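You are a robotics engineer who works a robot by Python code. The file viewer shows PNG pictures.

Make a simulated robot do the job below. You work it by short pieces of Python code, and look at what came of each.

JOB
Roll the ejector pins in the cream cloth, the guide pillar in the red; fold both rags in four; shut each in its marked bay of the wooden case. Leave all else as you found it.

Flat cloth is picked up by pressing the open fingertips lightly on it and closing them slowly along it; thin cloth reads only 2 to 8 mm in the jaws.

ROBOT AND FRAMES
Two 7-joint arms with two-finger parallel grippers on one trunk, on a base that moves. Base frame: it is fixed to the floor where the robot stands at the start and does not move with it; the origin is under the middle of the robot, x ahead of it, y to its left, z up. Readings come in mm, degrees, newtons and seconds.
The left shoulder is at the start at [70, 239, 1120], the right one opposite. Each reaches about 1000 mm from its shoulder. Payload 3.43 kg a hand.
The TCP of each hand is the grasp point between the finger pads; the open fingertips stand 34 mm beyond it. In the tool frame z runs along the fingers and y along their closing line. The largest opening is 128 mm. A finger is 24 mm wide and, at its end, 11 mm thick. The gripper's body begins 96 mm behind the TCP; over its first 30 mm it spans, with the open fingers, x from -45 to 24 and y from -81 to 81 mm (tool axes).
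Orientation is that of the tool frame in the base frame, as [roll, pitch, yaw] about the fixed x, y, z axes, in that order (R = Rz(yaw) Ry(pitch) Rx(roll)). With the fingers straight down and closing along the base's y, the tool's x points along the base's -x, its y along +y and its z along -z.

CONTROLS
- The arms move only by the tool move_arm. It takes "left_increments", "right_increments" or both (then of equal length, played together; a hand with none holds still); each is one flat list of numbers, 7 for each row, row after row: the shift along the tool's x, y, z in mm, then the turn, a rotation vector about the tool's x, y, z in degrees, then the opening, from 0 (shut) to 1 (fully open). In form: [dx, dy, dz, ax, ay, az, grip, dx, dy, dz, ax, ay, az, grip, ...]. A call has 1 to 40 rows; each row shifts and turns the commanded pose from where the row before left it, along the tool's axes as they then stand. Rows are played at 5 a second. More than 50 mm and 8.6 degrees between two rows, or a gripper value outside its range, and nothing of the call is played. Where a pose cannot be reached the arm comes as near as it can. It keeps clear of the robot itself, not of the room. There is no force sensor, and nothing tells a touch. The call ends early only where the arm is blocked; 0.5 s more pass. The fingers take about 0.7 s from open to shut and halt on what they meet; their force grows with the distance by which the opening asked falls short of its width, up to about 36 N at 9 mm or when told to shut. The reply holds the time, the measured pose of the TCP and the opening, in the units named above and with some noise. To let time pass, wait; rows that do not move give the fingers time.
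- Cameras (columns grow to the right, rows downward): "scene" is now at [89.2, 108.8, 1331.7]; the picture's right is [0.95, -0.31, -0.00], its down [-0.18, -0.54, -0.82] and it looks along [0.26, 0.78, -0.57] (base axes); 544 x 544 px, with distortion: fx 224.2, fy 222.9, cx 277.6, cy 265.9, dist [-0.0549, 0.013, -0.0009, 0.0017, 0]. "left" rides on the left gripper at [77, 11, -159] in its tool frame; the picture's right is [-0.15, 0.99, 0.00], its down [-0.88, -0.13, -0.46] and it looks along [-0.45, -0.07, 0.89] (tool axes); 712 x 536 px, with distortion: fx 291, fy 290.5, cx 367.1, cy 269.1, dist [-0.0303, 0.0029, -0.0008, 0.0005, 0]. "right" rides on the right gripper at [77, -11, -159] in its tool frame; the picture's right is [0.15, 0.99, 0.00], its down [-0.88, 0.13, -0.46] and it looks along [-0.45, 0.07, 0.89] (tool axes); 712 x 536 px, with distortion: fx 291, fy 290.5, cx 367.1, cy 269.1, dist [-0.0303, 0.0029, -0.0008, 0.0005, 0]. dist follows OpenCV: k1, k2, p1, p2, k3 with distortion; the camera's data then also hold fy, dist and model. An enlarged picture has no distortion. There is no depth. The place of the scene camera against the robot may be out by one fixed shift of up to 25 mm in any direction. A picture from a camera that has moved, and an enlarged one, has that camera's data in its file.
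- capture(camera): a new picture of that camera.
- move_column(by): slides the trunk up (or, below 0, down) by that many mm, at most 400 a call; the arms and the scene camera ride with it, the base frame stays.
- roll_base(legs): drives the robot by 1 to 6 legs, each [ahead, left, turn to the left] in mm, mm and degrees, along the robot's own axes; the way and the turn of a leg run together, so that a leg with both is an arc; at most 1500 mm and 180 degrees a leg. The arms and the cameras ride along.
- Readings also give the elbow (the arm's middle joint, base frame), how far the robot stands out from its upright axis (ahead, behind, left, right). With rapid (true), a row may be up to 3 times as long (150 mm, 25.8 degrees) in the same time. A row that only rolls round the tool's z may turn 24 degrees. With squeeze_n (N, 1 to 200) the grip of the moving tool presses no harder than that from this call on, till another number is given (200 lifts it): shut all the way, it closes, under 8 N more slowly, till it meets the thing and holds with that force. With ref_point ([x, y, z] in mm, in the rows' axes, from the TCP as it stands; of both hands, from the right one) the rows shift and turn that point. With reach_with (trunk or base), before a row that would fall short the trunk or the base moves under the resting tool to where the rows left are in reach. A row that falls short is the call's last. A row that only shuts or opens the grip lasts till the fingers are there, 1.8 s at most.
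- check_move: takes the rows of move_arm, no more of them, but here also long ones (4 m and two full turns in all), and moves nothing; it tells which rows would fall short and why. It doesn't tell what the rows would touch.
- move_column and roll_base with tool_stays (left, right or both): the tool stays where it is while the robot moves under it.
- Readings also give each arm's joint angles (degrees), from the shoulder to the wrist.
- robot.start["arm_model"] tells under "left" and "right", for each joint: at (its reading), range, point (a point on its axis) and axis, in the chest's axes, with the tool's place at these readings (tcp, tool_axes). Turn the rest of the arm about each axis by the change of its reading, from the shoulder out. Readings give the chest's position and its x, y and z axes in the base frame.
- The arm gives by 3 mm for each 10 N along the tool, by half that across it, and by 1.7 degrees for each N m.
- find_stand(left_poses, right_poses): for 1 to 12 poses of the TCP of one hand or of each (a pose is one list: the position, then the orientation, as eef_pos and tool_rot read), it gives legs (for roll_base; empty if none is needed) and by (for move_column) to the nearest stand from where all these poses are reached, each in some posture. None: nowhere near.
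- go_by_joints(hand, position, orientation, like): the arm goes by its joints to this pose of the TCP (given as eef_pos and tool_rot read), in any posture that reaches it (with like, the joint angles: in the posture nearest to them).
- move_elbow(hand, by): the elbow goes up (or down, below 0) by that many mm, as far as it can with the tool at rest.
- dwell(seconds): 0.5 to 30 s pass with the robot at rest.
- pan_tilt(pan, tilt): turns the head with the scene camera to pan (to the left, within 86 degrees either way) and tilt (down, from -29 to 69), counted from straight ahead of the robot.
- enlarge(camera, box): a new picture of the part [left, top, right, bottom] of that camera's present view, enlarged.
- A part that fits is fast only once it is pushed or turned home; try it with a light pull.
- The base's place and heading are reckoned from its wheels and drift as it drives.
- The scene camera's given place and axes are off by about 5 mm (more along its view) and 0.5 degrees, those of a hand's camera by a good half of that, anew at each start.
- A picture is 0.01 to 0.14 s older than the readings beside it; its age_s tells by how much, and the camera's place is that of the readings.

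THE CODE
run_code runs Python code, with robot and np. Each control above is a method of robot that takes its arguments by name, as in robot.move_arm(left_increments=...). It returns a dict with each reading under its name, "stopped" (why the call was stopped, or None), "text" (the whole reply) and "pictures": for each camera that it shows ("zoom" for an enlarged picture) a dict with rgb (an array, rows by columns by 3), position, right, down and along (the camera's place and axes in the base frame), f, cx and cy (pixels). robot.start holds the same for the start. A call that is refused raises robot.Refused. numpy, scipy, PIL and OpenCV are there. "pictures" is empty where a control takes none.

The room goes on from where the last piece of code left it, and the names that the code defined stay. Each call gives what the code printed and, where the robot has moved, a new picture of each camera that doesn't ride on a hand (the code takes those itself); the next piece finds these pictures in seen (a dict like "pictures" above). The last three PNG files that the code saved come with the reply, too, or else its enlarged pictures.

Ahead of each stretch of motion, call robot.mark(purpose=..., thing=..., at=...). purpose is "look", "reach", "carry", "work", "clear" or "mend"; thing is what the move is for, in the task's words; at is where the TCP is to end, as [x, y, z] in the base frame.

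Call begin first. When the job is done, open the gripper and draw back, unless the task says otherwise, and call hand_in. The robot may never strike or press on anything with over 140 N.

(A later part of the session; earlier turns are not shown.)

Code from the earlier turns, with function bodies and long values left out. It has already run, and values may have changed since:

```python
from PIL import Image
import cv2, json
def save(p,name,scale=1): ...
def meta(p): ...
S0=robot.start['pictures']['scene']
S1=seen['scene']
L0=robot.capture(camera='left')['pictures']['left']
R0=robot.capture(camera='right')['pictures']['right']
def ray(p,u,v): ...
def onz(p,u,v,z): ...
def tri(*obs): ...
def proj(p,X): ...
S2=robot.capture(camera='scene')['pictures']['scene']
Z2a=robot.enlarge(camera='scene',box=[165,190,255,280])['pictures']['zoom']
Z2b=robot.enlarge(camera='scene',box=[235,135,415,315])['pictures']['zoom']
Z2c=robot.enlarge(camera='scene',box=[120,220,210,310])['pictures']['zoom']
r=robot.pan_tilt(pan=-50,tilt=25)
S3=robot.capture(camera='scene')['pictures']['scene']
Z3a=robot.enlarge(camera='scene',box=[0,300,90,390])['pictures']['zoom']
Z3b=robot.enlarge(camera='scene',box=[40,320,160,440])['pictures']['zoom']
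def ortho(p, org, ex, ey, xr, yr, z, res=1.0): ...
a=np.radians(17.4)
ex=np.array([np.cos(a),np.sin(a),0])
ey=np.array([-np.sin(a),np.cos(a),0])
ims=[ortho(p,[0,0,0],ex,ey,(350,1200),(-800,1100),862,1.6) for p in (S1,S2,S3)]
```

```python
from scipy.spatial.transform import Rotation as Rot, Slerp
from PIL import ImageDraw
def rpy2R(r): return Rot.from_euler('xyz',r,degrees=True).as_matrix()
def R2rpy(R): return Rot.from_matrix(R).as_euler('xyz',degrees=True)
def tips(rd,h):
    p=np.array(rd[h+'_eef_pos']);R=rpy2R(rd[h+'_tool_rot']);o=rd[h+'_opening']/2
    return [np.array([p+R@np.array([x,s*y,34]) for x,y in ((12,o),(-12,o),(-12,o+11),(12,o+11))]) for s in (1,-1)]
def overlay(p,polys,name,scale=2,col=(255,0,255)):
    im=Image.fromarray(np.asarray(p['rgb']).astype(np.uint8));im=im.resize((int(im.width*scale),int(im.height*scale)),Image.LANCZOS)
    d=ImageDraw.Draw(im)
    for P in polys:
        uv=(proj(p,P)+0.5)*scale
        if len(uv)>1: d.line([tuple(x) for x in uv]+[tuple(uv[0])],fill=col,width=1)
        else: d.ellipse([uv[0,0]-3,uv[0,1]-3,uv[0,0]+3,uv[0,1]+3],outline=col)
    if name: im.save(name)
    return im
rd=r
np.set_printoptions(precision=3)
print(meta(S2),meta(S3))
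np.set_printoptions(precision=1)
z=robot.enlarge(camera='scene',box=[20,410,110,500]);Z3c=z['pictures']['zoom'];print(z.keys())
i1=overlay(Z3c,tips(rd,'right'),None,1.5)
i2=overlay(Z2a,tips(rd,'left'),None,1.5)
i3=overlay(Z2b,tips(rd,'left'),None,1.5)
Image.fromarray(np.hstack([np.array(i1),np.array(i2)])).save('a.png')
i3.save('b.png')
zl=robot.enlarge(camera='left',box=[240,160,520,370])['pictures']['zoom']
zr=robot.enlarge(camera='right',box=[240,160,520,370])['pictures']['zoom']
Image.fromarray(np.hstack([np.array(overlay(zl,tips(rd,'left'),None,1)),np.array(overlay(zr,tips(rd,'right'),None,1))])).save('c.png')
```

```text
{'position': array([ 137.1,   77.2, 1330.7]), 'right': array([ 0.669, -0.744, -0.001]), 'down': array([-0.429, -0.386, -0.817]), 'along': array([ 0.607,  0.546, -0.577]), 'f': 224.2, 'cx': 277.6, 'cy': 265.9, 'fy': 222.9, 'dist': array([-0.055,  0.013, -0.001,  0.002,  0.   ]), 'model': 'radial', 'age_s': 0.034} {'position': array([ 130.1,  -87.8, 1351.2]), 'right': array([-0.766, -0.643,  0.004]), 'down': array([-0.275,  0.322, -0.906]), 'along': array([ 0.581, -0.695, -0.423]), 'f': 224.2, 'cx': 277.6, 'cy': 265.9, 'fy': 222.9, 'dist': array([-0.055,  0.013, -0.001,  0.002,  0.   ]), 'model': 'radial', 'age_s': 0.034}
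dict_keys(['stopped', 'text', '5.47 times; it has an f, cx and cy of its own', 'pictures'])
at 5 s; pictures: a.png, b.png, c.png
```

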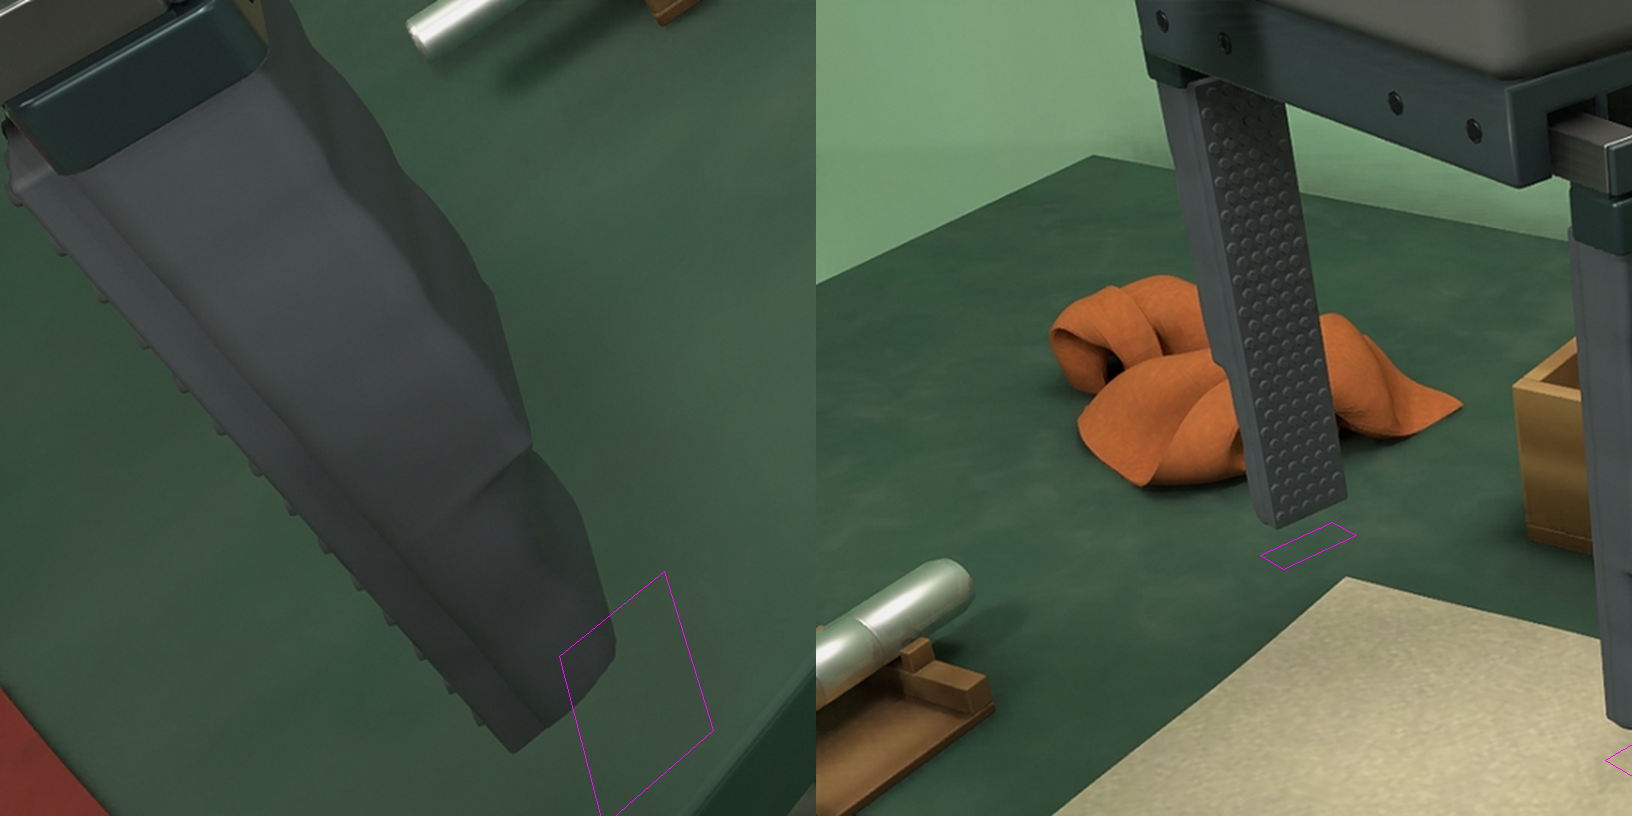

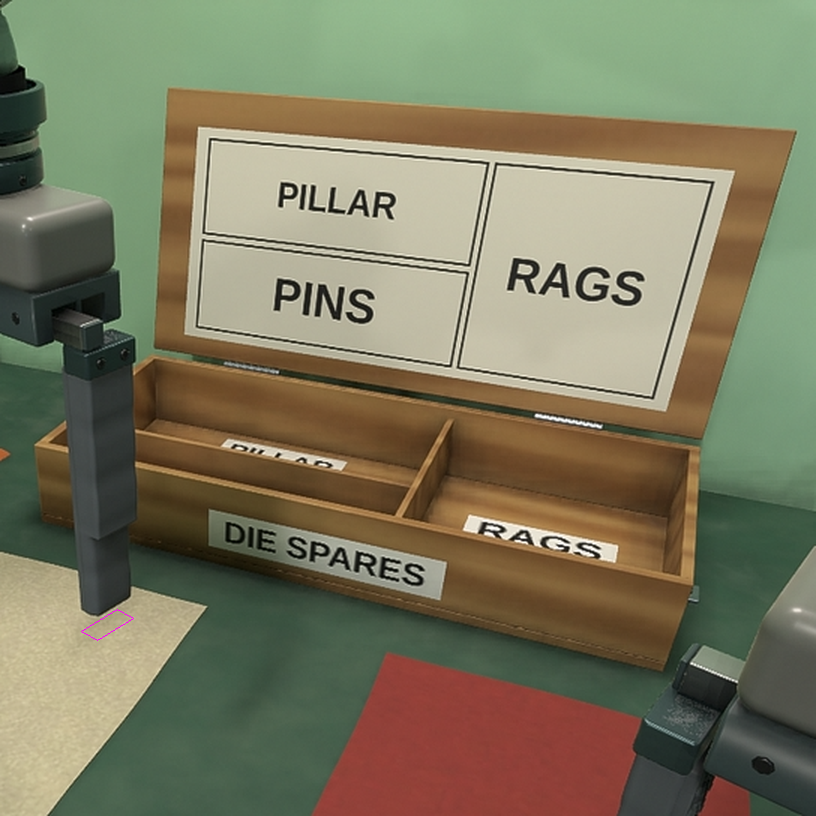

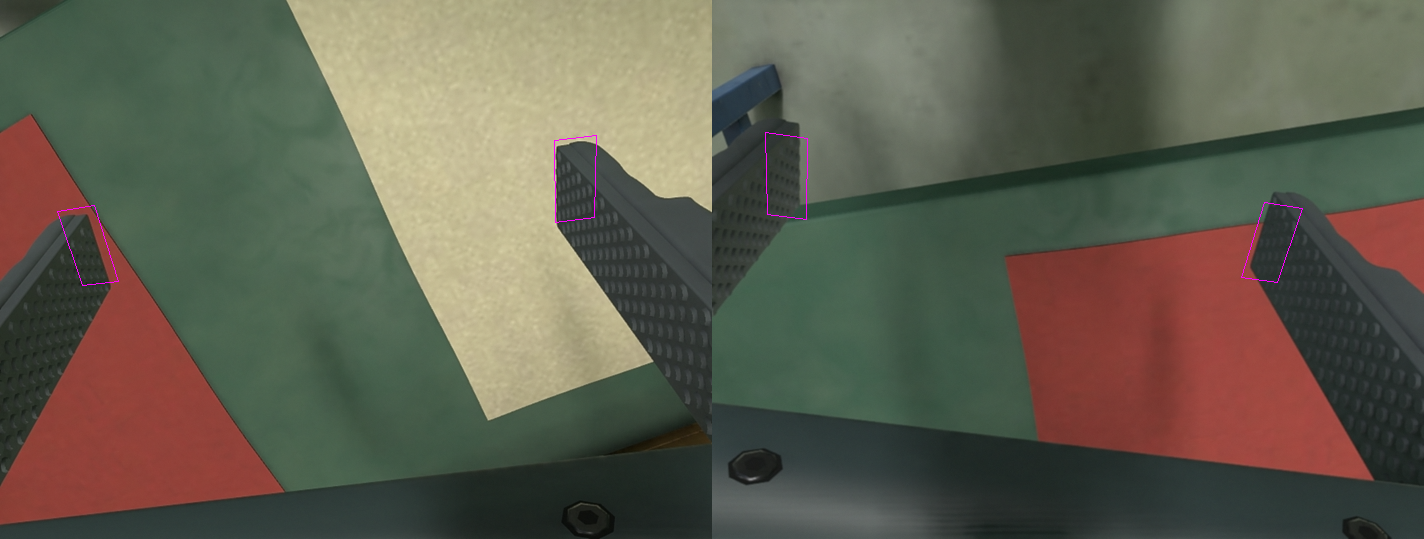

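```python
from scipy.optimize import least_squares
def subpix(p,u,v,w=3):
    g=np.asarray(p['rgb']).astype(np.float32)
    g=(g[...,0]).copy()
    c=cv2.cornerSubPix(g,np.array([[[u,v]]],np.float32),(w,w),(-1,-1),(cv2.TERM_CRITERIA_EPS|cv2.TERM_CRITERIA_COUNT,50,0.001))[0,0]
    return (float(c[0]),float(c[1])) if np.hypot(c[0]-u,c[1]-v)<2.5 else (u,v)
def s(u,v,k): return ((u+0.5)/k-0.5,(v+0.5)/k-0.5)
for p in (S0,S1,S2,S3,Z2a,Z2b,Z2c,Z3a,Z3b,Z3c): p['cam']='scene';p['head']=-0.1
for p in (L0,zl): p['cam']='left'
for p in (R0,zr): p['cam']='right'
CAL={'scene':np.zeros(9),'left':np.zeros(6),'right':np.zeros(6)}
def fix(p,cal=None):
    cal=cal or CAL
    c=cal[p['cam']];M=np.stack([p['right'],p['down'],p['along']],1)
    q=dict(p);pos=np.array(p['position'],float)+M@c[:3]
    if p['cam']=='scene': pos=pos+Rot.from_euler('z',p['head'],degrees=True).apply(c[6:9])
    M=M@Rot.from_rotvec(np.radians(c[3:6])).as_matrix()
    q.update(position=pos,right=M[:,0],down=M[:,1],along=M[:,2]);return q
TL=tips(rd,'left');TR=tips(rd,'right')
known=[(zl,(557,147),TL[0][0]),(zl,(557,225),TL[0][1]),(zl,(87,216),TL[1][0]),(zl,(112,289),TL[1][1]),
(zr,(86,124),TR[1][0]),(zr,(89,207),TR[1][1]),(zr,(562,193),TR[0][0]),(zr,(538,268),TR[0][1]),
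(Z3c,s(514,752,1.5),TR[1][0]),(Z2a,s(463,528,1.5),TL[0][0]),(Z2a,s(531,498,1.5),TL[0][1]),
(S1,s(425,573,2),TR[0][0]),(S1,s(595,572,2),TR[1][0]),(S2,s(731,731,2),TR[0][0])]
def sp(p,u,v,k): return (p,subpix(p,*s(u,v,k)))
pts={'c_nr':[sp(L0,524,226,1.5),sp(R0,986,323,1.5),sp(S1,168,674,2),sp(S0,336,335,1),sp(S2,468,659,2)],
'c_fr':[sp(zl,488,419,1),sp(S1,218,491,2),sp(S0,398,290,1),sp(Z2b,277,809,2)],
'c_nl':[sp(L0,830,65,1.5),sp(S0,279,286,1),sp(Z2c,403,731,1.5)],
'c_fl':[sp(L0,883,398,1.5),sp(S0,339,257,1),sp(S1,30,528,2),sp(Z2a,529,577,1.5)],
'r_nl':[sp(zl,31,114,1),sp(R0,813,350,1.5),sp(S1,312,636,2),sp(S0,389,380,1),sp(S2,578,701,2)],
'r_nr':[sp(L0,184,412,1.5),sp(zr,294,257,1),sp(S1,527,582,2),sp(S2,804,784,2),sp(S3,105,1045,2)],
'r_fl':[sp(S1,322,470,2),sp(S0,449,319,1),sp(Z2b,517,870,2)]}
names=list(pts)
def unpack(x): return {'scene':x[:9],'left':x[9:15],'right':x[15:21]}
def angres(q,uv,X):
    o,w=ray(q,*uv);d=X-o;n=np.linalg.norm(d);return np.cross(w,d/n),n
def res(x):
    cal=unpack(x);out=[]
    for p,uv,X in known:
        e,n=angres(fix(p,cal),uv,X);out+=list(e*n/1.0)
    for i,k in enumerate(names):
        X=np.array([x[22+2*i],x[23+2*i],x[21]])
        for p,uv in pts[k]:
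            e,n=angres(fix(p,cal),uv,X);out+=list(e*n/1.2)
    out+=list(x[:3]/[4,4,7])+list(x[3:6]/0.5)+list(x[6:9]/15)
    for j in (9,15): out+=list(x[j:j+3]/[2.5,2.5,4])+list(x[j+3:j+6]/0.3)
    return np.array(out)
x0=np.zeros(22+2*len(names));x0[21]=862
for i,k in enumerate(names): x0[22+2*i:24+2*i]=onz(pts[k][0][0],*pts[k][0][1],862)[:2]
sol=least_squares(res,x0,loss='soft_l1');x=sol.x
np.set_printoptions(precision=2)
print(unpack(x),x[21]);print(np.linalg.norm(res(x)[:-21].reshape(-1,3),axis=1))
P0={k:x[22+2*i:24+2*i] for i,k in enumerate(names)};print(P0)
for a_,b_ in (('c_nr','c_nl'),('c_nr','c_fr'),('r_nr','r_nl'),('r_nl','r_fl'),('r_nr','c_nl')):
    d=P0[b_]-P0[a_];print(a_,b_,np.linalg.norm(d),np.degrees(np.arctan2(d[1],d[0])))
CAL=unpack(x)
```

```text
{'scene': array([ 4.31,  1.81,  1.92,  0.16,  0.2 ,  0.01, -6.62,  1.03, -9.53]), 'left': array([ 1.1 , -3.04,  2.86, -0.29, -0.17,  0.06]), 'right': array([-1.12,  1.69,  5.78, -0.25,  0.21, -0.03])} 852.6121617707281
[0.43 0.88 1.27 0.56 0.69 0.34 0.83 0.73 0.77 1.04 0.69 0.51 1.19 2.36 0.61 0.38 0.39 0.11 1.04 0.07 0.24 0.69 0.68 0.82 5.56 1.33 0.58 1.91 0.36 1.01 0.26
 0.61 0.42 0.22 0.18 0.63 0.34 0.51 0.45 0.22 0.43 0.3  0.51]
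{'c_nr': array([338.17, 410.59]), 'c_fr': array([624.71, 499.84]), 'c_nl': array([263.86, 646.18]), 'c_fl': array([549.19, 737.86]), 'r_nl': array([385.43, 268.99]), 'r_nr': array([460.65,  31.13]), 'r_fl': array([671.18, 357.75])}
c_nr c_nl 247.03943567242993 107.50599670859859
c_nr c_fr 300.1185693545275 17.30040696590662
r_nr r_nl 249.46793044519148 107.54830459991072
r_nl r_fl 299.22432146801395 17.25606386759728
r_nr c_nl 645.7669978618692 107.74235147450801
at 5 s; pictures: none, as the robot has not moved
```

```python
np.set_printoptions(precision=1)
BANG=17.5;BORG=np.zeros(3);ZT=851.5
def RB(): return Rot.from_euler('z',BANG,degrees=True).as_matrix()
def toB(P): return (np.array(P,float)-BORG)@RB()
def toW(P): return np.array(P,float)@RB().T+BORG
def oz(p,u,v,z,k=1): return toB(onz(fix(p),*s(u,v,k),z))
def ox(p,u,v,X,k=1):
    o,w=ray(fix(p),*s(u,v,k));o=toB(o);w=w@RB();return o+w*(X-o[0])/w[0]
def oy(p,u,v,Y,k=1):
    o,w=ray(fix(p),*s(u,v,k));o=toB(o);w=w@RB();return o+w*(Y-o[1])/w[1]
for k in P0: print(k,toB([*P0[k],ZT]))
A=oz(Z2b,884,893,ZT,2);B_=oz(Z2b,57,695,ZT,2);print('case bottom front',A,B_)
C=ox(Z2b,921,780,A[0],2);D=ox(Z2b,48,594,B_[0],2);print('top front',C,D)
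zt=C[2]
print('back top',oz(Z2b,933,597,zt,2),oz(Z2b,200,476,zt,2))
print('divider',oz(Z2b,534,686,zt,2),oz(Z2b,600,561,zt,2))
print('lid',oy(Z2b,1062,176,C[1],2),oy(Z2b,224,118,D[1],2),oy(Z2b,936,584,C[1],2),oy(Z2b,205,464,D[1],2))
print('long div',oy(Z2b,548,648,oz(Z2b,534,686,zt,2)[1]+3,2))
print('bench',oz(S1,860,521,ZT,2),oz(S1,640,317,ZT,2),oz(Z2a,276,155,ZT,1.5))
for h in (20,30,40):
    print(h,'pins',[oz(Z3b,u,v,ZT+h,1.5)[:2] for u,v in ((92,437),(605,160),(134,524),(662,215),(178,625),(725,277))])
print('rack',[oz(Z3b,u,v,ZT,1.5)[:2] for u,v in ((361,615),(668,402))])
print('pillar',tri((fix(Z2c),*s(201,536,1.5)),(fix(L0),*s(1035,8,1.5)),(fix(S0),*s(255,261,1))))
print(toB(tri((fix(Z2c),*s(201,536,1.5)),(fix(L0),*s(1035,8,1.5)))[0]),toB(tri((fix(Z2c),*s(543,312,1.5)),(fix(L0),*s(1037,252,1.5)))[0]))
print(toB(tri((fix(Z3b),*s(178,625,1.5)),(fix(L0),*s(205,552,1.5)))[0]),toB(tri((fix(Z3b),*s(715,281,1.5)),(fix(L0),*s(91,570,1.5)))[0]))
AM=robot.start['arm_model']
def fk(h,q):
    m=AM[h];R=np.eye(3);t=np.zeros(3);pts=[]
    for i in range(7):
        p=np.array(m['point'][i]);pts.append(R@p+t)
        Ri=Rot.from_rotvec(np.array(m['axis'][i])/np.linalg.norm(m['axis'][i])*np.radians(q[i]-m['at'][i])).as_matrix()
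        t=R@(p-Ri@p)+t;R=R@Ri
    return R@np.array(m['tcp'])+t,R@np.array(m['tool_axes']).T,np.array(pts)
for h in AM:
    P=np.array(AM[h]['point']);print(np.linalg.norm(P[3]-P[1]),np.linalg.norm(P[5]-P[3]),np.linalg.norm(P[5]-AM[h]['tcp']))
```

```text
c_nr [446.  289.9 851.5]
c_fr [746.1 288.8 851.5]
c_nl [446.  536.9 851.5]
c_fl [745.7 538.6 851.5]
r_nl [448.5 140.6 851.5]
r_nr [ 448.7 -108.8  851.5]
r_fl [747.7 139.4 851.5]
case bottom front [812.7 -54.6 851.5] [807.1 480.8 851.5]
top front [812.7 -53.1 927.9] [807.1 479.9 929.1]
back top [1047.1  -53.1  927.9] [1036.9  481.9  927.9]
divider [824.3 157.6 927.9] [1011.4  159.3  927.9]
lid [1097.5  -53.1 1175.3] [1084.7  479.9 1176.4] [1054.9  -53.1  933.9] [1042.1  479.9  936.3]
long div [868.4 160.6 930.5]
bench [ 410.1 -577.6  851.5] [1122.5 -571.3  851.5] [1114.9 1006.3  851.5]
20 pins [array([ 705.7, -230.6]), array([ 662.7, -395.6]), array([ 651.5, -218.2]), array([ 609.2, -383.1]), array([ 597.4, -204.9]), array([ 555. , -370.1])]
30 pins [array([ 692.5, -228.3]), array([ 650.4, -389.8]), array([ 639.5, -216.2]), array([ 598.1, -377.5]), array([ 586.5, -203.1]), array([ 545. , -364.8])]
40 pins [array([ 679.3, -226. ]), array([ 638.1, -383.9]), array([ 627.4, -214.1]), array([ 586.9, -372. ]), array([ 575.6, -201.4]), array([ 535. , -359.5])]
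rack [array([ 566. , -233.9]), array([ 543.1, -329.6])]
pillar (array([244.3, 791.7, 859.4]), [13.0, 8.4, 18.3])
[471.2 653.9 878.8] [643.2 659.4 875.3]
[ 591.9 -204.1  877.4] [ 553.8 -365.4  875.6]
429.65990038634044 338.19584562794375 236.00461859887403
429.6726544708192 338.2810961316048 236.00411013370086
at 5 s; pictures: none, as the robot has not moved
```

```python
from scipy.interpolate import PchipInterpolator
RD=np.diag([-1.,1,-1])
STATE={'rd':rd}
def upd(r):
    if 'left_eef_pos' in r: STATE['rd']=r
    return r
def poseW(w):
    X,Y,h,yaw,a,b=w[:6]
    R=Rot.from_rotvec(np.radians([b,-a,0])).as_matrix()@Rot.from_euler('z',yaw,degrees=True).as_matrix()@RD
    return toW(np.array([X,Y,ZT+h])-34*R[:,2]),RB()@R
def poseB(p,R,yaw0=0):
    Rb=RB().T@R;t=toB(p)+34*Rb[:,2];z=Rb[:,2]
    ax=np.cross([0,0,-1],z);n=np.linalg.norm(ax);rv=ax/n*np.arctan2(n,-z[2]) if n>1e-9 else np.zeros(3)
    M=Rot.from_rotvec(-rv).as_matrix()@Rb@RD
    yaw=np.degrees(np.arctan2(M[1,0],M[0,0]));yaw=yaw0+(yaw-yaw0+180)%360-180
    return np.array([t[0],t[1],t[2]-ZT,yaw,-np.degrees(rv[1]),np.degrees(rv[0])])
def meas(h,yaw0=None):
    r=STATE['rd'];y0=CMD[h][3] if (yaw0 is None and h in CMD) else (yaw0 or 0)
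    return np.r_[poseB(np.array(r[h+'_eef_pos']),rpy2R(r[h+'_tool_rot']),y0),r[h+'_opening']]
CMD={}
def sync(h,keepgrip=True):
    g=CMD[h][6] if (h in CMD and keepgrip) else None
    CMD[h]=meas(h)
    if g is not None: CMD[h][6]=g
def baseB():
    x,y,hd=STATE['rd']['robot x, y, heading'];return np.r_[toB([x,y,0])[:2],hd-BANG]
def leg_to(X,Y,hdB=0):
    x,y,hd=STATE['rd']['robot x, y, heading'];d=toW([X,Y,0])[:2]-[x,y]
    c,s_=np.cos(np.radians(hd)),np.sin(np.radians(hd));d=np.array([c*d[0]+s_*d[1],-s_*d[0]+c*d[1]])
    th=np.radians(BANG+hdB-hd)
    if abs(th)>1e-4:
        V=np.array([[np.sin(th),-(1-np.cos(th))],[1-np.cos(th),np.sin(th)]])/th;d=np.linalg.solve(V,d)
    return [float(d[0]),float(d[1]),float(np.degrees(th))]
def shot(cam='scene',box=None):
    r=robot.capture(camera=cam) if box is None else robot.enlarge(camera=cam,box=[int(round(b)) for b in box])
    p=r['pictures'][cam if box is None else 'zoom'];p['cam']=cam;p['head']=STATE['rd']['robot x, y, heading'][2];p['rd']=STATE['rd'];return p
leg=leg_to(130,200);print(leg)
robot.mark(purpose="reach", thing="stand at the bench for the ejector pins", at=[400,380,1175])
r=upd(robot.roll_base(legs=[leg]));print(r['stopped'],baseB())
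r=upd(robot.move_column(by=120))
r=upd(robot.pan_tilt(pan=-12,tilt=52));print(r['text'])
sync('left');sync('right');print(CMD)
```

```text
[102.60158887924845, 218.23465939021324, 17.6]
None [135.  202.6  -0.2]
t: 11.0
left_eef_pos: [310.1, 757.6, 1201.6]
left_tool_rot: [-179.9, 0.0, -162.7]
left_opening: 127.9
left_joint angles: [105.7, 77.5, -70.8, 125.6, 114.6, -115.2, 54.3]
left_elbow: [48.4, 908.9, 1282.4]
right_eef_pos: [400.9, 372.0, 1174.3]
right_tool_rot: [-179.9, -0.1, -162.8]
right_opening: 127.9
right_joint angles: [96.2, 6.3, -65.3, 123.1, -70.2, 107.4, -58.8]
right_elbow: [615.0, 135.9, 1302.5]
trunk travel left (down, up): [-720.0, 220.0]
robot x, y, heading: [67.9, 233.7, 17.2]
stands out: [577.0, 299.0, 731.0, 338.0]
chest position: [69.3, 236.5, 1239.3]
chest axes: [[0.9546, 0.2979, -0.0032], [-0.2979, 0.9546, -0.0019], [0.0025, 0.0028, 1.0]]
head pan, tilt: [-12.0, 52.0]
{'left': array([523.6, 629.2, 316.1,  -0.2,  -0. ,  -0.1, 127.9]), 'right': array([494.1, 234.2, 288.8,  -0.3,  -0.1,  -0.1, 127.9])}
at 11 s; pictures: scene
```

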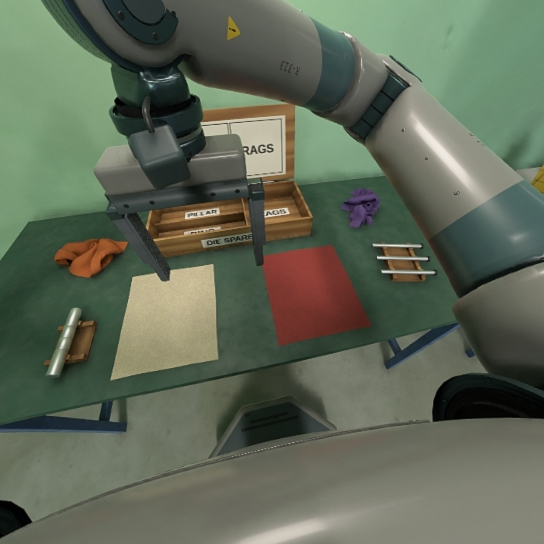

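```python
def orthoB(p,xr,yr,h=0,res=1.0,grid=50,name=None,marks=()):
    im=Image.fromarray(ortho(fix(p),BORG,RB()[:,0],RB()[:,1],xr,yr,ZT+h,res));d=ImageDraw.Draw(im,'RGBA')
    if grid:
        for X in np.arange(np.ceil(xr[0]/grid)*grid,xr[1],grid):
            v=(xr[1]-X)/res;d.line([(0,v),(im.width,v)],fill=(255,255,255,60));d.text((2,v-10),str(int(X)),fill=(255,255,0,255))
        for Y in np.arange(np.ceil(yr[0]/grid)*grid,yr[1],grid):
            u=(yr[1]-Y)/res;d.line([(u,0),(u,im.height)],fill=(255,255,255,60));d.text((u+2,2),str(int(Y)),fill=(255,255,0,255))
    for X,Y in marks:
        u=(yr[1]-Y)/res;v=(xr[1]-X)/res;d.ellipse([u-4,v-4,u+4,v+4],outline=(0,255,255,255))
    if name: im.save(name)
    return im
def zoomat(cam,pts,pad=6,base=None):
    base=base or shot(cam)
    uv=proj(fix(base),toW(np.array(pts,float)+[0,0,ZT]))
    H,W=base['rgb'].shape[:2]
    lo=uv.min(0)-pad;hi=uv.max(0)+pad;c=(lo+hi)/2;w=min(max(hi[0]-lo[0],(hi[1]-lo[1])*W/H,W/6),W);sz=np.array([w,w*H/W])
    lo=np.clip(c-sz/2,0,np.array([W,H])-sz)
    return shot(cam,[*lo,*(lo+sz)])
def area(xr,yr,h=0): return [[x,y,hh] for x in xr for y in yr for hh in (0,h)]
S4=shot();L4=shot('left');R4=shot('right')
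Z4p=zoomat('scene',area((530,710),(-400,-190),25));Z4c=zoomat('scene',area((440,750),(280,545)));Z4r=zoomat('scene',area((440,750),(-115,145)));Z4g=zoomat('scene',area((460,650),(600,720),30))
Image.fromarray(np.hstack([np.array(orthoB(Z4c,(420,780),(260,570),0,0.5)),np.array(orthoB(Z4r,(420,780),(-140,170),0,0.5))])).save('a.png')
Image.fromarray(np.hstack([np.array(orthoB(Z4g,(440,720),(560,760),25,0.4)),np.array(orthoB(Z4p,(480,760),(-420,-170),25,0.4))])).save('b.png')
save(L4,'c.png',1.5)
```

```text
at 11 s; pictures: a.png, b.png, c.png
```

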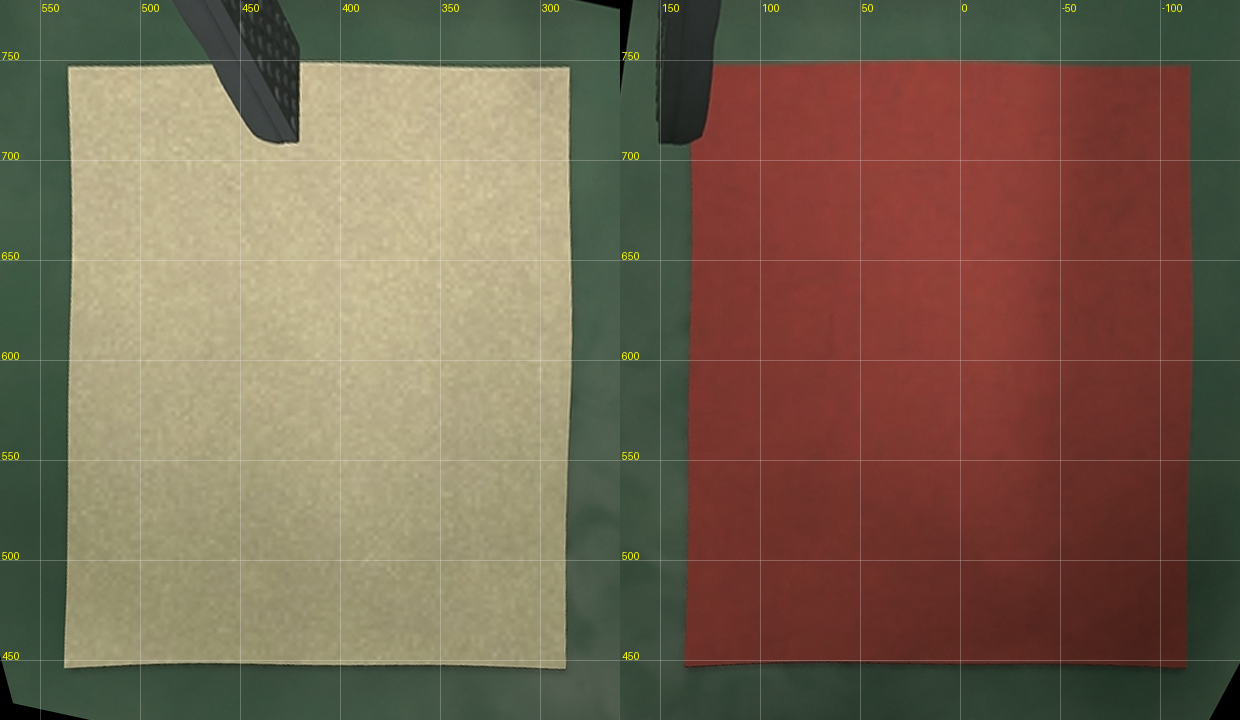

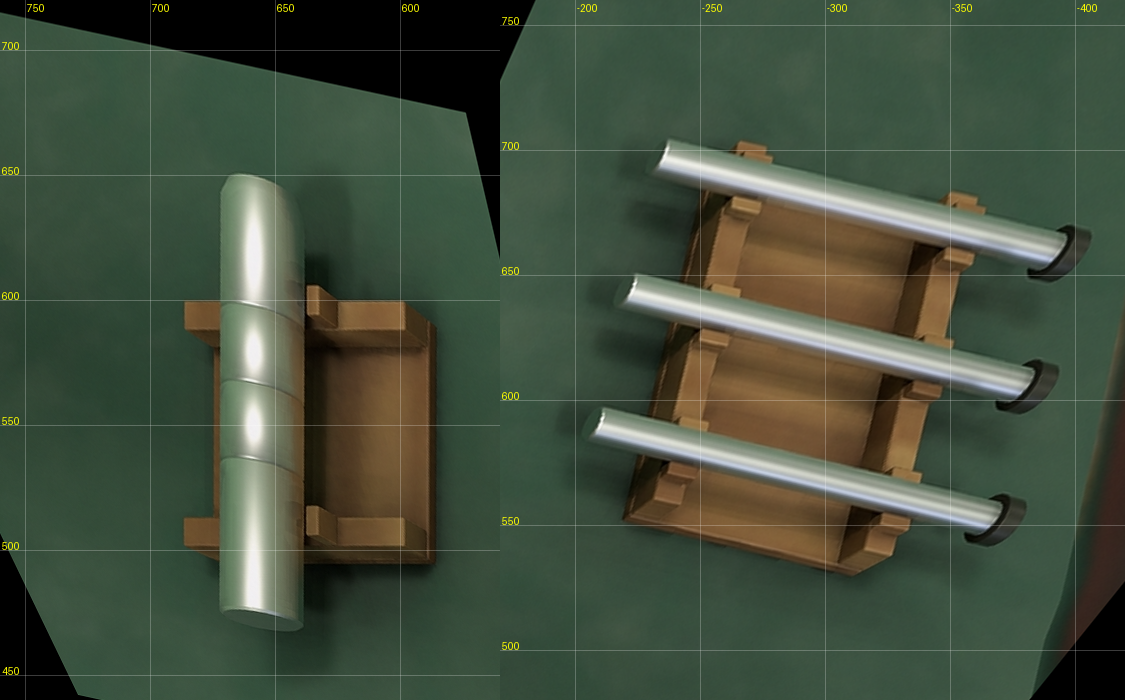

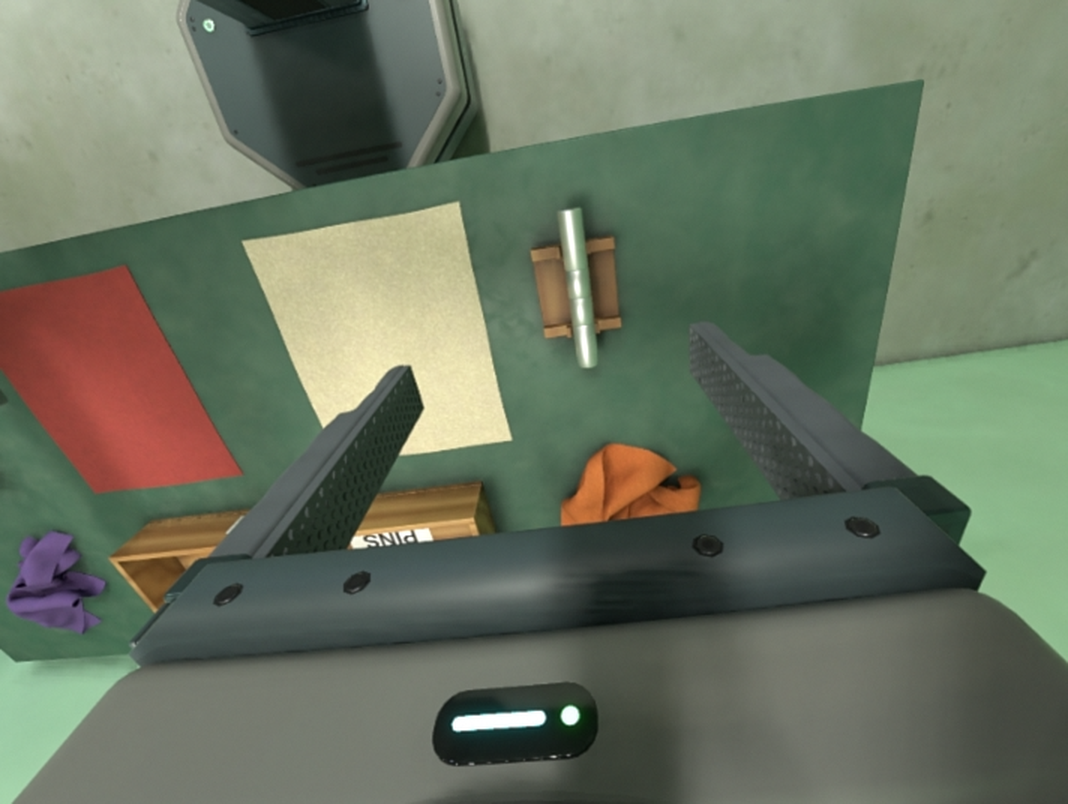

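```python
def chest():
    r=STATE['rd'];return np.array(r['chest position']),np.array(r['chest axes']).T
def ik(h,w,q0=None,dz=0,wl=0.02):
    p,R=poseW(w);c,C=chest();p=C.T@(p-c-[0,0,dz]);R=C.T@R
    q0=np.array(STATE['rd'][h+'_joint angles'] if q0 is None else q0,float);rg=np.array(AM[h]['range']);mid=rg.mean(1);half=(rg[:,1]-rg[:,0])/2
    def f(q):
        t,Rr,_=fk(h,q);return np.r_[(t-p),Rot.from_matrix(Rr@R.T).as_rotvec()*300,((q-mid)/half)**3*wl*10,(q-q0)*0.002]
    so=least_squares(f,np.clip(q0,rg[:,0]+.1,rg[:,1]-.1),bounds=(rg[:,0],rg[:,1]))
    return so.x,float(np.linalg.norm(so.fun[:6])),toB(c+[0,0,dz]+C@fk(h,so.x)[2][3])
def stepsize(W):
    P=[poseW(w) for w in W]
    d=np.array([np.linalg.norm(P[i+1][0]-P[i][0]) for i in range(len(P)-1)])
    a=np.array([np.degrees(Rot.from_matrix(P[i][1].T@P[i+1][1]).magnitude()) for i in range(len(P)-1)])
    return d,a
def plan(paths,v=200,w=38,stop_start=True):
    """paths: {hand:[wp,...]}; wp=(X,Y,h,yaw,a,b,open[,speed mm/s or -seconds]); same count for both hands"""
    n=len(next(iter(paths.values())));K={h:np.array([CMD[h]]+[np.array(x[:7],float) for x in paths[h]]) for h in paths}
    T=np.zeros(n)
    for h in paths:
        d,a=stepsize(K[h])
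        for i,x in enumerate(paths[h]):
            sp_=x[7] if len(x)>7 else v
            T[i]=max(T[i],-sp_ if sp_<0 else d[i]/sp_,a[i]/w,0.2)
    for it in range(60):
        N=np.maximum(1,np.round(T/0.2)).astype(int);tk=np.r_[0,np.cumsum(N)];out={};bad=set()
        for h in paths:
            f=PchipInterpolator(np.r_[-1,tk,tk[-1]+1],np.vstack([K[h][:1],K[h],K[h][-1:]]),axis=0)
            W=f(np.arange(tk[-1]+1));out[h]=W;d,a=stepsize(W)
            for j in np.where((d>49)|(a>8.45))[0]: bad.add(int(np.searchsorted(tk,j,side='right')-1))
        if not bad: return out
        for b in bad: T[b]+=0.2
    raise RuntimeError('plan')
def rows(W):
    P=[poseW(w) for w in W];o=[]
    for i in range(len(P)-1):
        R=P[i][1];o.append(list(R.T@(P[i+1][0]-P[i][0]))+list(np.degrees(Rot.from_matrix(R.T@P[i+1][1]).as_rotvec()))+[float(np.clip(W[i+1][6]/128,0,1))])
    return np.array(o)
def check(paths,**k):
    Ws=plan(paths,**k);n=len(next(iter(Ws.values())))-1
    st=int(np.ceil(n/40));idx=list(range(0,n,st))+[n]
    r=robot.check_move(**{h+'_increments':[float(x) for x in rows(Ws[h][idx]).ravel()] for h in Ws});print(n,'rows:',r['text']);return r
def status(r,hs):
    for h in hs:
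        m=meas(h);print(h,'at',m,'err',(m-CMD[h])[:6],'q',np.round(r[h+'_joint angles']).astype(int))
def go(paths,v=200,w=38,quiet=False,**kw):
    Ws=plan(paths,v,w);n=len(next(iter(Ws.values())))-1;RR={h:rows(Ws[h]) for h in Ws}
    i=0
    while i<n:
        j=min(n,i+40)
        r=upd(robot.move_arm(**{h+'_increments':[float(x) for x in RR[h][i:j].ravel()] for h in Ws},**kw))
        for h in Ws: CMD[h]=Ws[h][j].copy()
        if r['stopped']:
            print('STOPPED',r['stopped']);print(r['text']);status(r,Ws)
            for h in Ws: sync(h)
            raise RuntimeError('stopped')
        i=j
    if not quiet: print('t',r['t'],n,'rows');status(r,Ws)
    return r
def mark(purpose,thing,w): robot.mark(purpose=purpose,thing=thing,at=[float(x) for x in poseW(w)[0]])
for w in [(571,-293,20,76.6,0,0),(571,-293,20,-103.4,0,0),(678,-319,20,76.6,0,0),(520,414,5,90,0,0),(520,414,5,-90,0,0)]:
    print(w,*ik('right',w))
check({'right':[(560,0,200,40,0,0,60),(571,-293,90,76.6,0,0,40),(571,-293,20,76.6,0,0,40),(571,-293,100,76.6,0,0,0),(520,414,100,90,0,0,0),(520,414,5,90,0,0,0)]});
```

```text
(571, -293, 20, 76.6, 0, 0) [ 114.    65.6 -147.   133.2 -121.    66.9 -172. ] 122.45733649874701 [ 389.3 -420.5 1293.3]
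(571, -293, 20, -103.4, 0, 0) [ 67.9  82.6 -82.1 117.6 -99.1  79.  -41.1] 0.00010939030350552062 [ 284.1 -458.  1211. ]
(678, -319, 20, 76.6, 0, 0) [ 112.4   59.1 -147.   119.5 -121.7   57.6 -172. ] 150.5618881391109 [ 429.9 -396.2 1304. ]
(520, 414, 5, 90, 0, 0) [  83.3  -13.5 -101.7   96.4  -97.7   80.7 -159. ] 0.0003171224942420864 [ 608.8   92.9 1185.2]
(520, 414, 5, -90, 0, 0) [  79.3  -12.8  -98.1   96.4 -101.    85.6   20.2] 0.00020438817645264377 [ 605.8   88.5 1158.8]
45 rows: right hand would fall short: row 6, 7, 8, 9, 10, 11, 12, 13, 14, 15 (row 6: joint 7 at its end (1 is at the shoulder); short by 28.0 mm and 3.0 degrees; another posture of the arm reaches the last pose; with reach_with the robot looks for a place from which the rows are in reach)
at 11 s; pictures: scene
```

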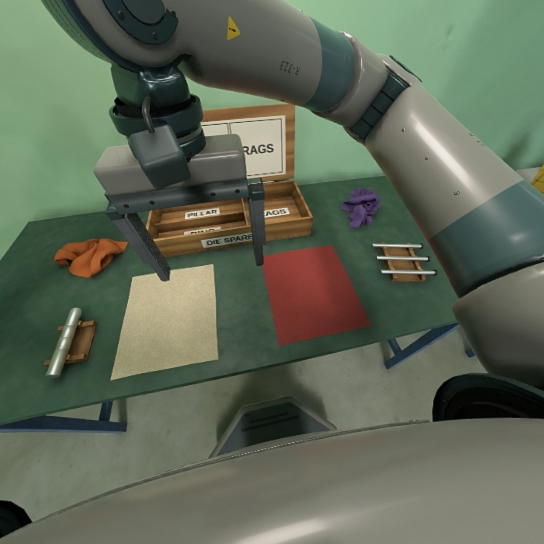

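```python
mark("reach","ejector pin 1",(571,-295,19,-103.4,0,0))
r=go({'right':[(545,-150,200,-70,0,0,70),(571,-295,85,-103.4,0,0,42)]})
R5=shot('right');S5=shot()
Z5=zoomat('right',area((520,720),(-410,-190),25),base=R5)
save(R5,'a.png',1.5)
Image.fromarray(np.hstack([np.array(orthoB(Z5,(480,760),(-420,-170),25,0.4)),np.array(orthoB(Z4p,(480,760),(-420,-170),25,0.4))])).save('b.png')
```

```text
t 15.8 17 rows
right at [ 570.2 -294.6   83.5 -103.2   -0.2   -0.1   41.7] err [-0.8  0.4 -1.5  0.2 -0.2 -0.1] q [ 78  84 -82 120 -93  87 -42]
at 16 s; pictures: scene, a.png, b.png
```

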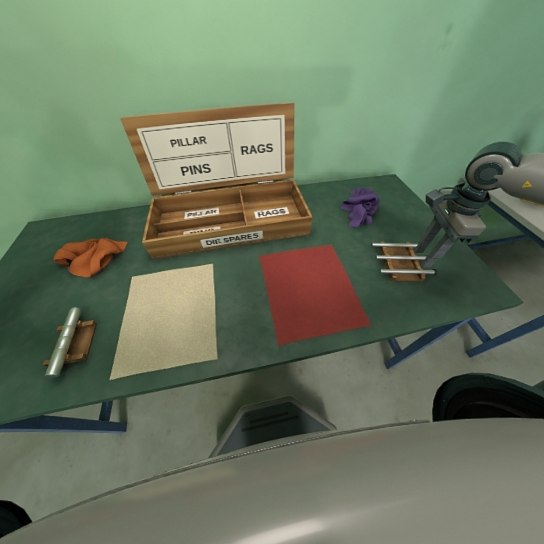

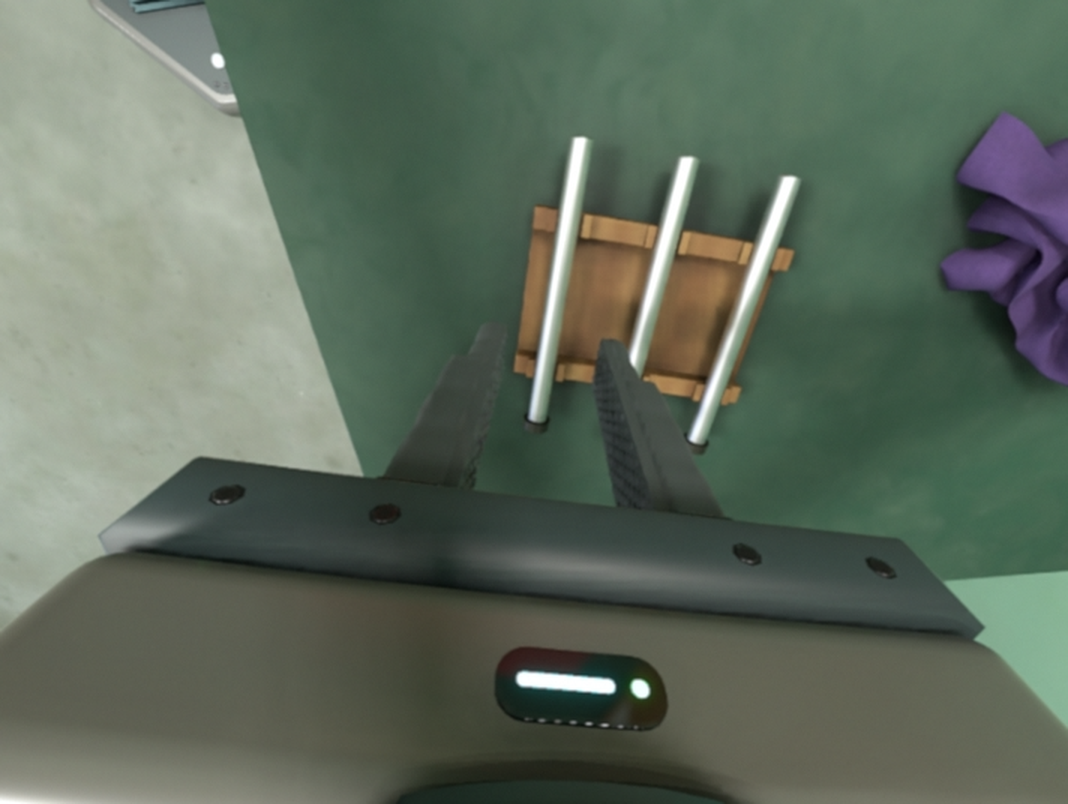

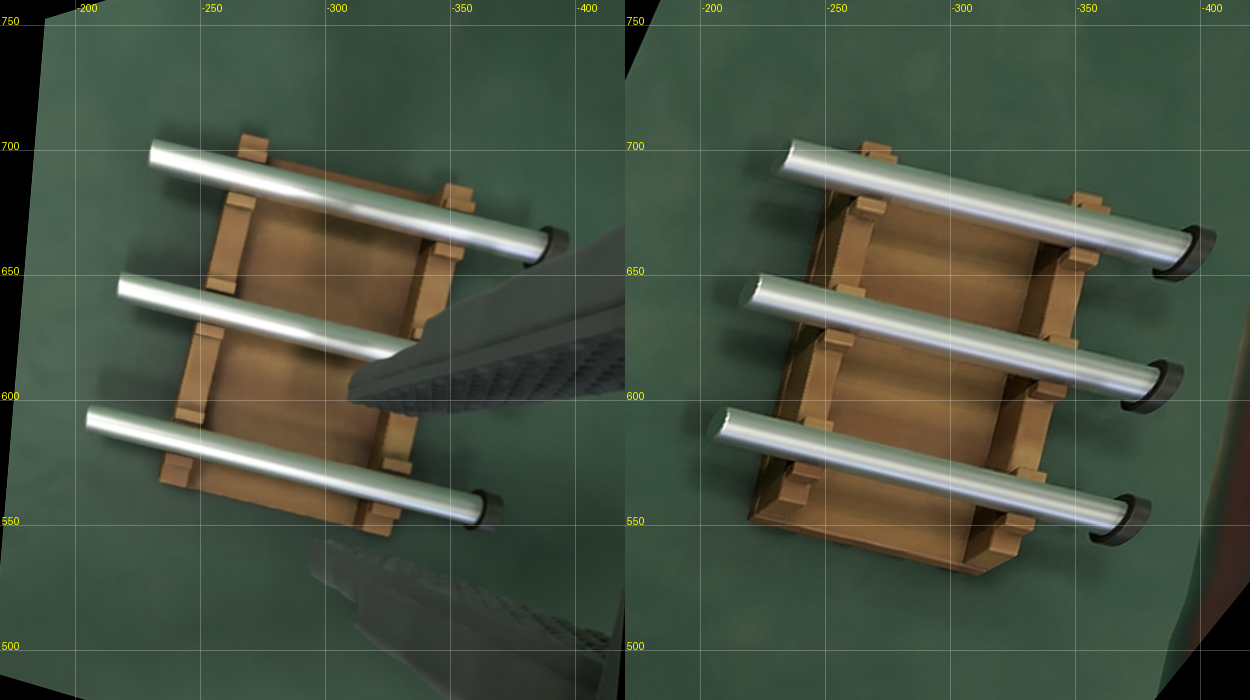

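```python
PY=-103.3
r=go({'right':[(574,-289,45,PY,0,0,32,120),(574,-289,21.5,PY,0,0,30,70),(574,-289,21.5,PY,0,0,0,-0.2),(574,-289,21.5,PY,0,0,0,-0.4)]})
mark("carry","ejector pin 1",(512,414,4,-90,0,0))
r=go({'right':[(574,-289,60,PY,0,0,0,100),(560,-150,95,-100,0,0,0),(516,360,70,-90,0,0,0),(512,414,30,-90,0,0,0,120)]})
R6=shot('right');save(R6,'a.png',1.5)
Z=zoomat('scene',area((460,580),(310,510),40));save(Z,'b.png',1.5)
```

```text
t 17.8 7 rows
right at [ 573.1 -289.1   24.4 -103.3   -0.1   -0.2   10.6] err [-0.9 -0.1  2.9 -0.  -0.1 -0.2] q [ 76  82 -90 118 -99  79 -40]
t 23.4 22 rows
right at [510.9 411.5  31.1 -89.9  -0.2  -0.    0.2] err [-1.1 -2.5  1.1  0.1 -0.2 -0. ] q [  78  -12  -93  100 -102   91   22]
at 23 s; pictures: scene, a.png, b.png
```

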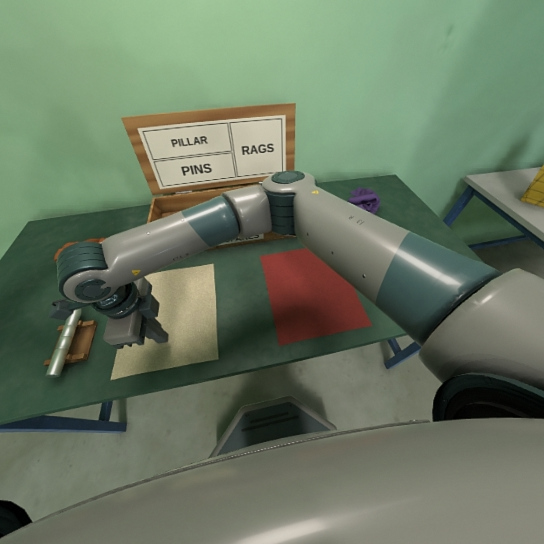

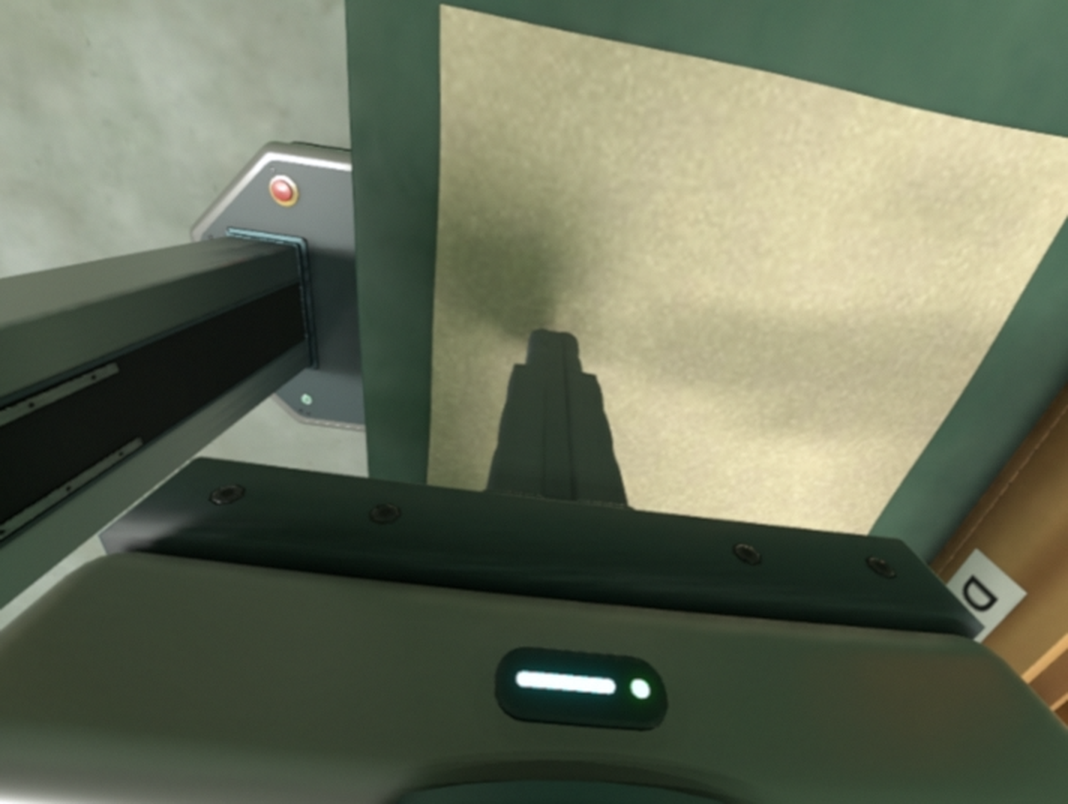

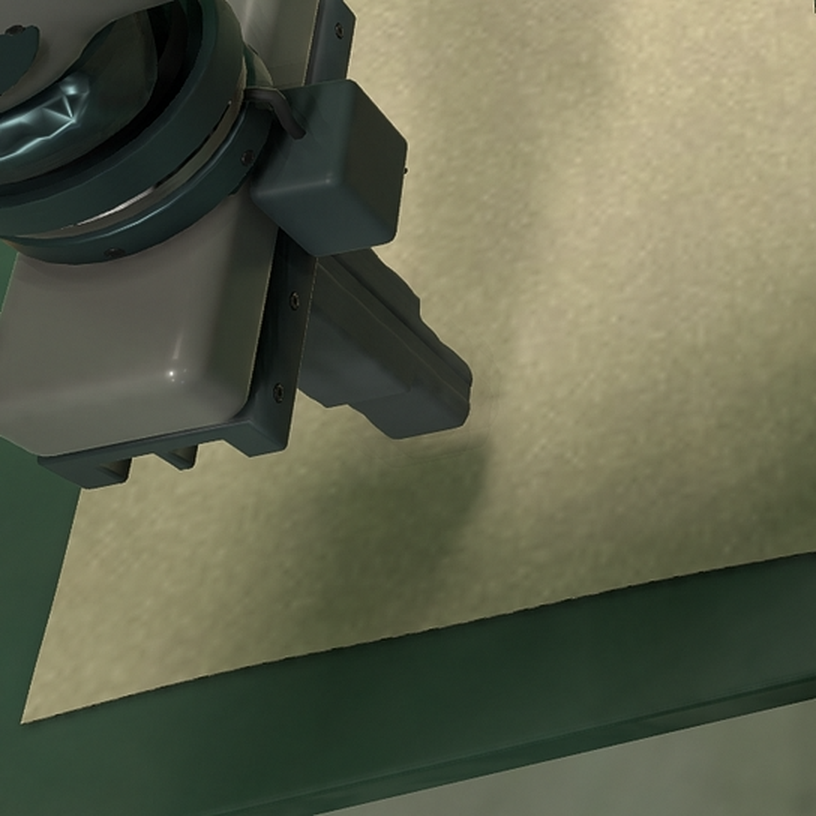

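```python
L6=shot('left');save(L6,'a.png',1.5)
Z=shot('scene',[300,200,544,444]);save(Z,'b.png',1.5)
print(r['text'])
```

```text
t: 23.4
left_eef_pos: [308.6, 757.8, 1201.5]
left_tool_rot: [-179.8, -0.1, -162.8]
left_opening: 127.9
left_joint angles: [105.9, 77.2, -70.7, 125.5, 114.8, -115.4, 54.5]
left_elbow: [52.1, 909.8, 1283.6]
right_eef_pos: [363.6, 546.1, 916.6]
right_tool_rot: [-179.8, 0.0, 107.6]
right_opening: 0.2
right_joint angles: [78.1, -12.4, -93.2, 99.7, -101.6, 91.2, 22.1]
right_elbow: [551.8, 263.0, 1151.4]
right joints allow a turn about the tool's z of: [160.0, -190.0]
trunk travel left (down, up): [-720.0, 220.0]
robot x, y, heading: [67.9, 233.7, 17.2]
stands out: [553.0, 299.0, 731.0, 308.0]
chest position: [69.5, 238.4, 1239.4]
chest axes: [[0.9546, 0.2979, -0.0032], [-0.298, 0.9546, -0.0026], [0.0023, 0.0035, 1.0]]
head pan, tilt: [-12.0, 52.0]
at 23 s; pictures: a.png, b.png
```

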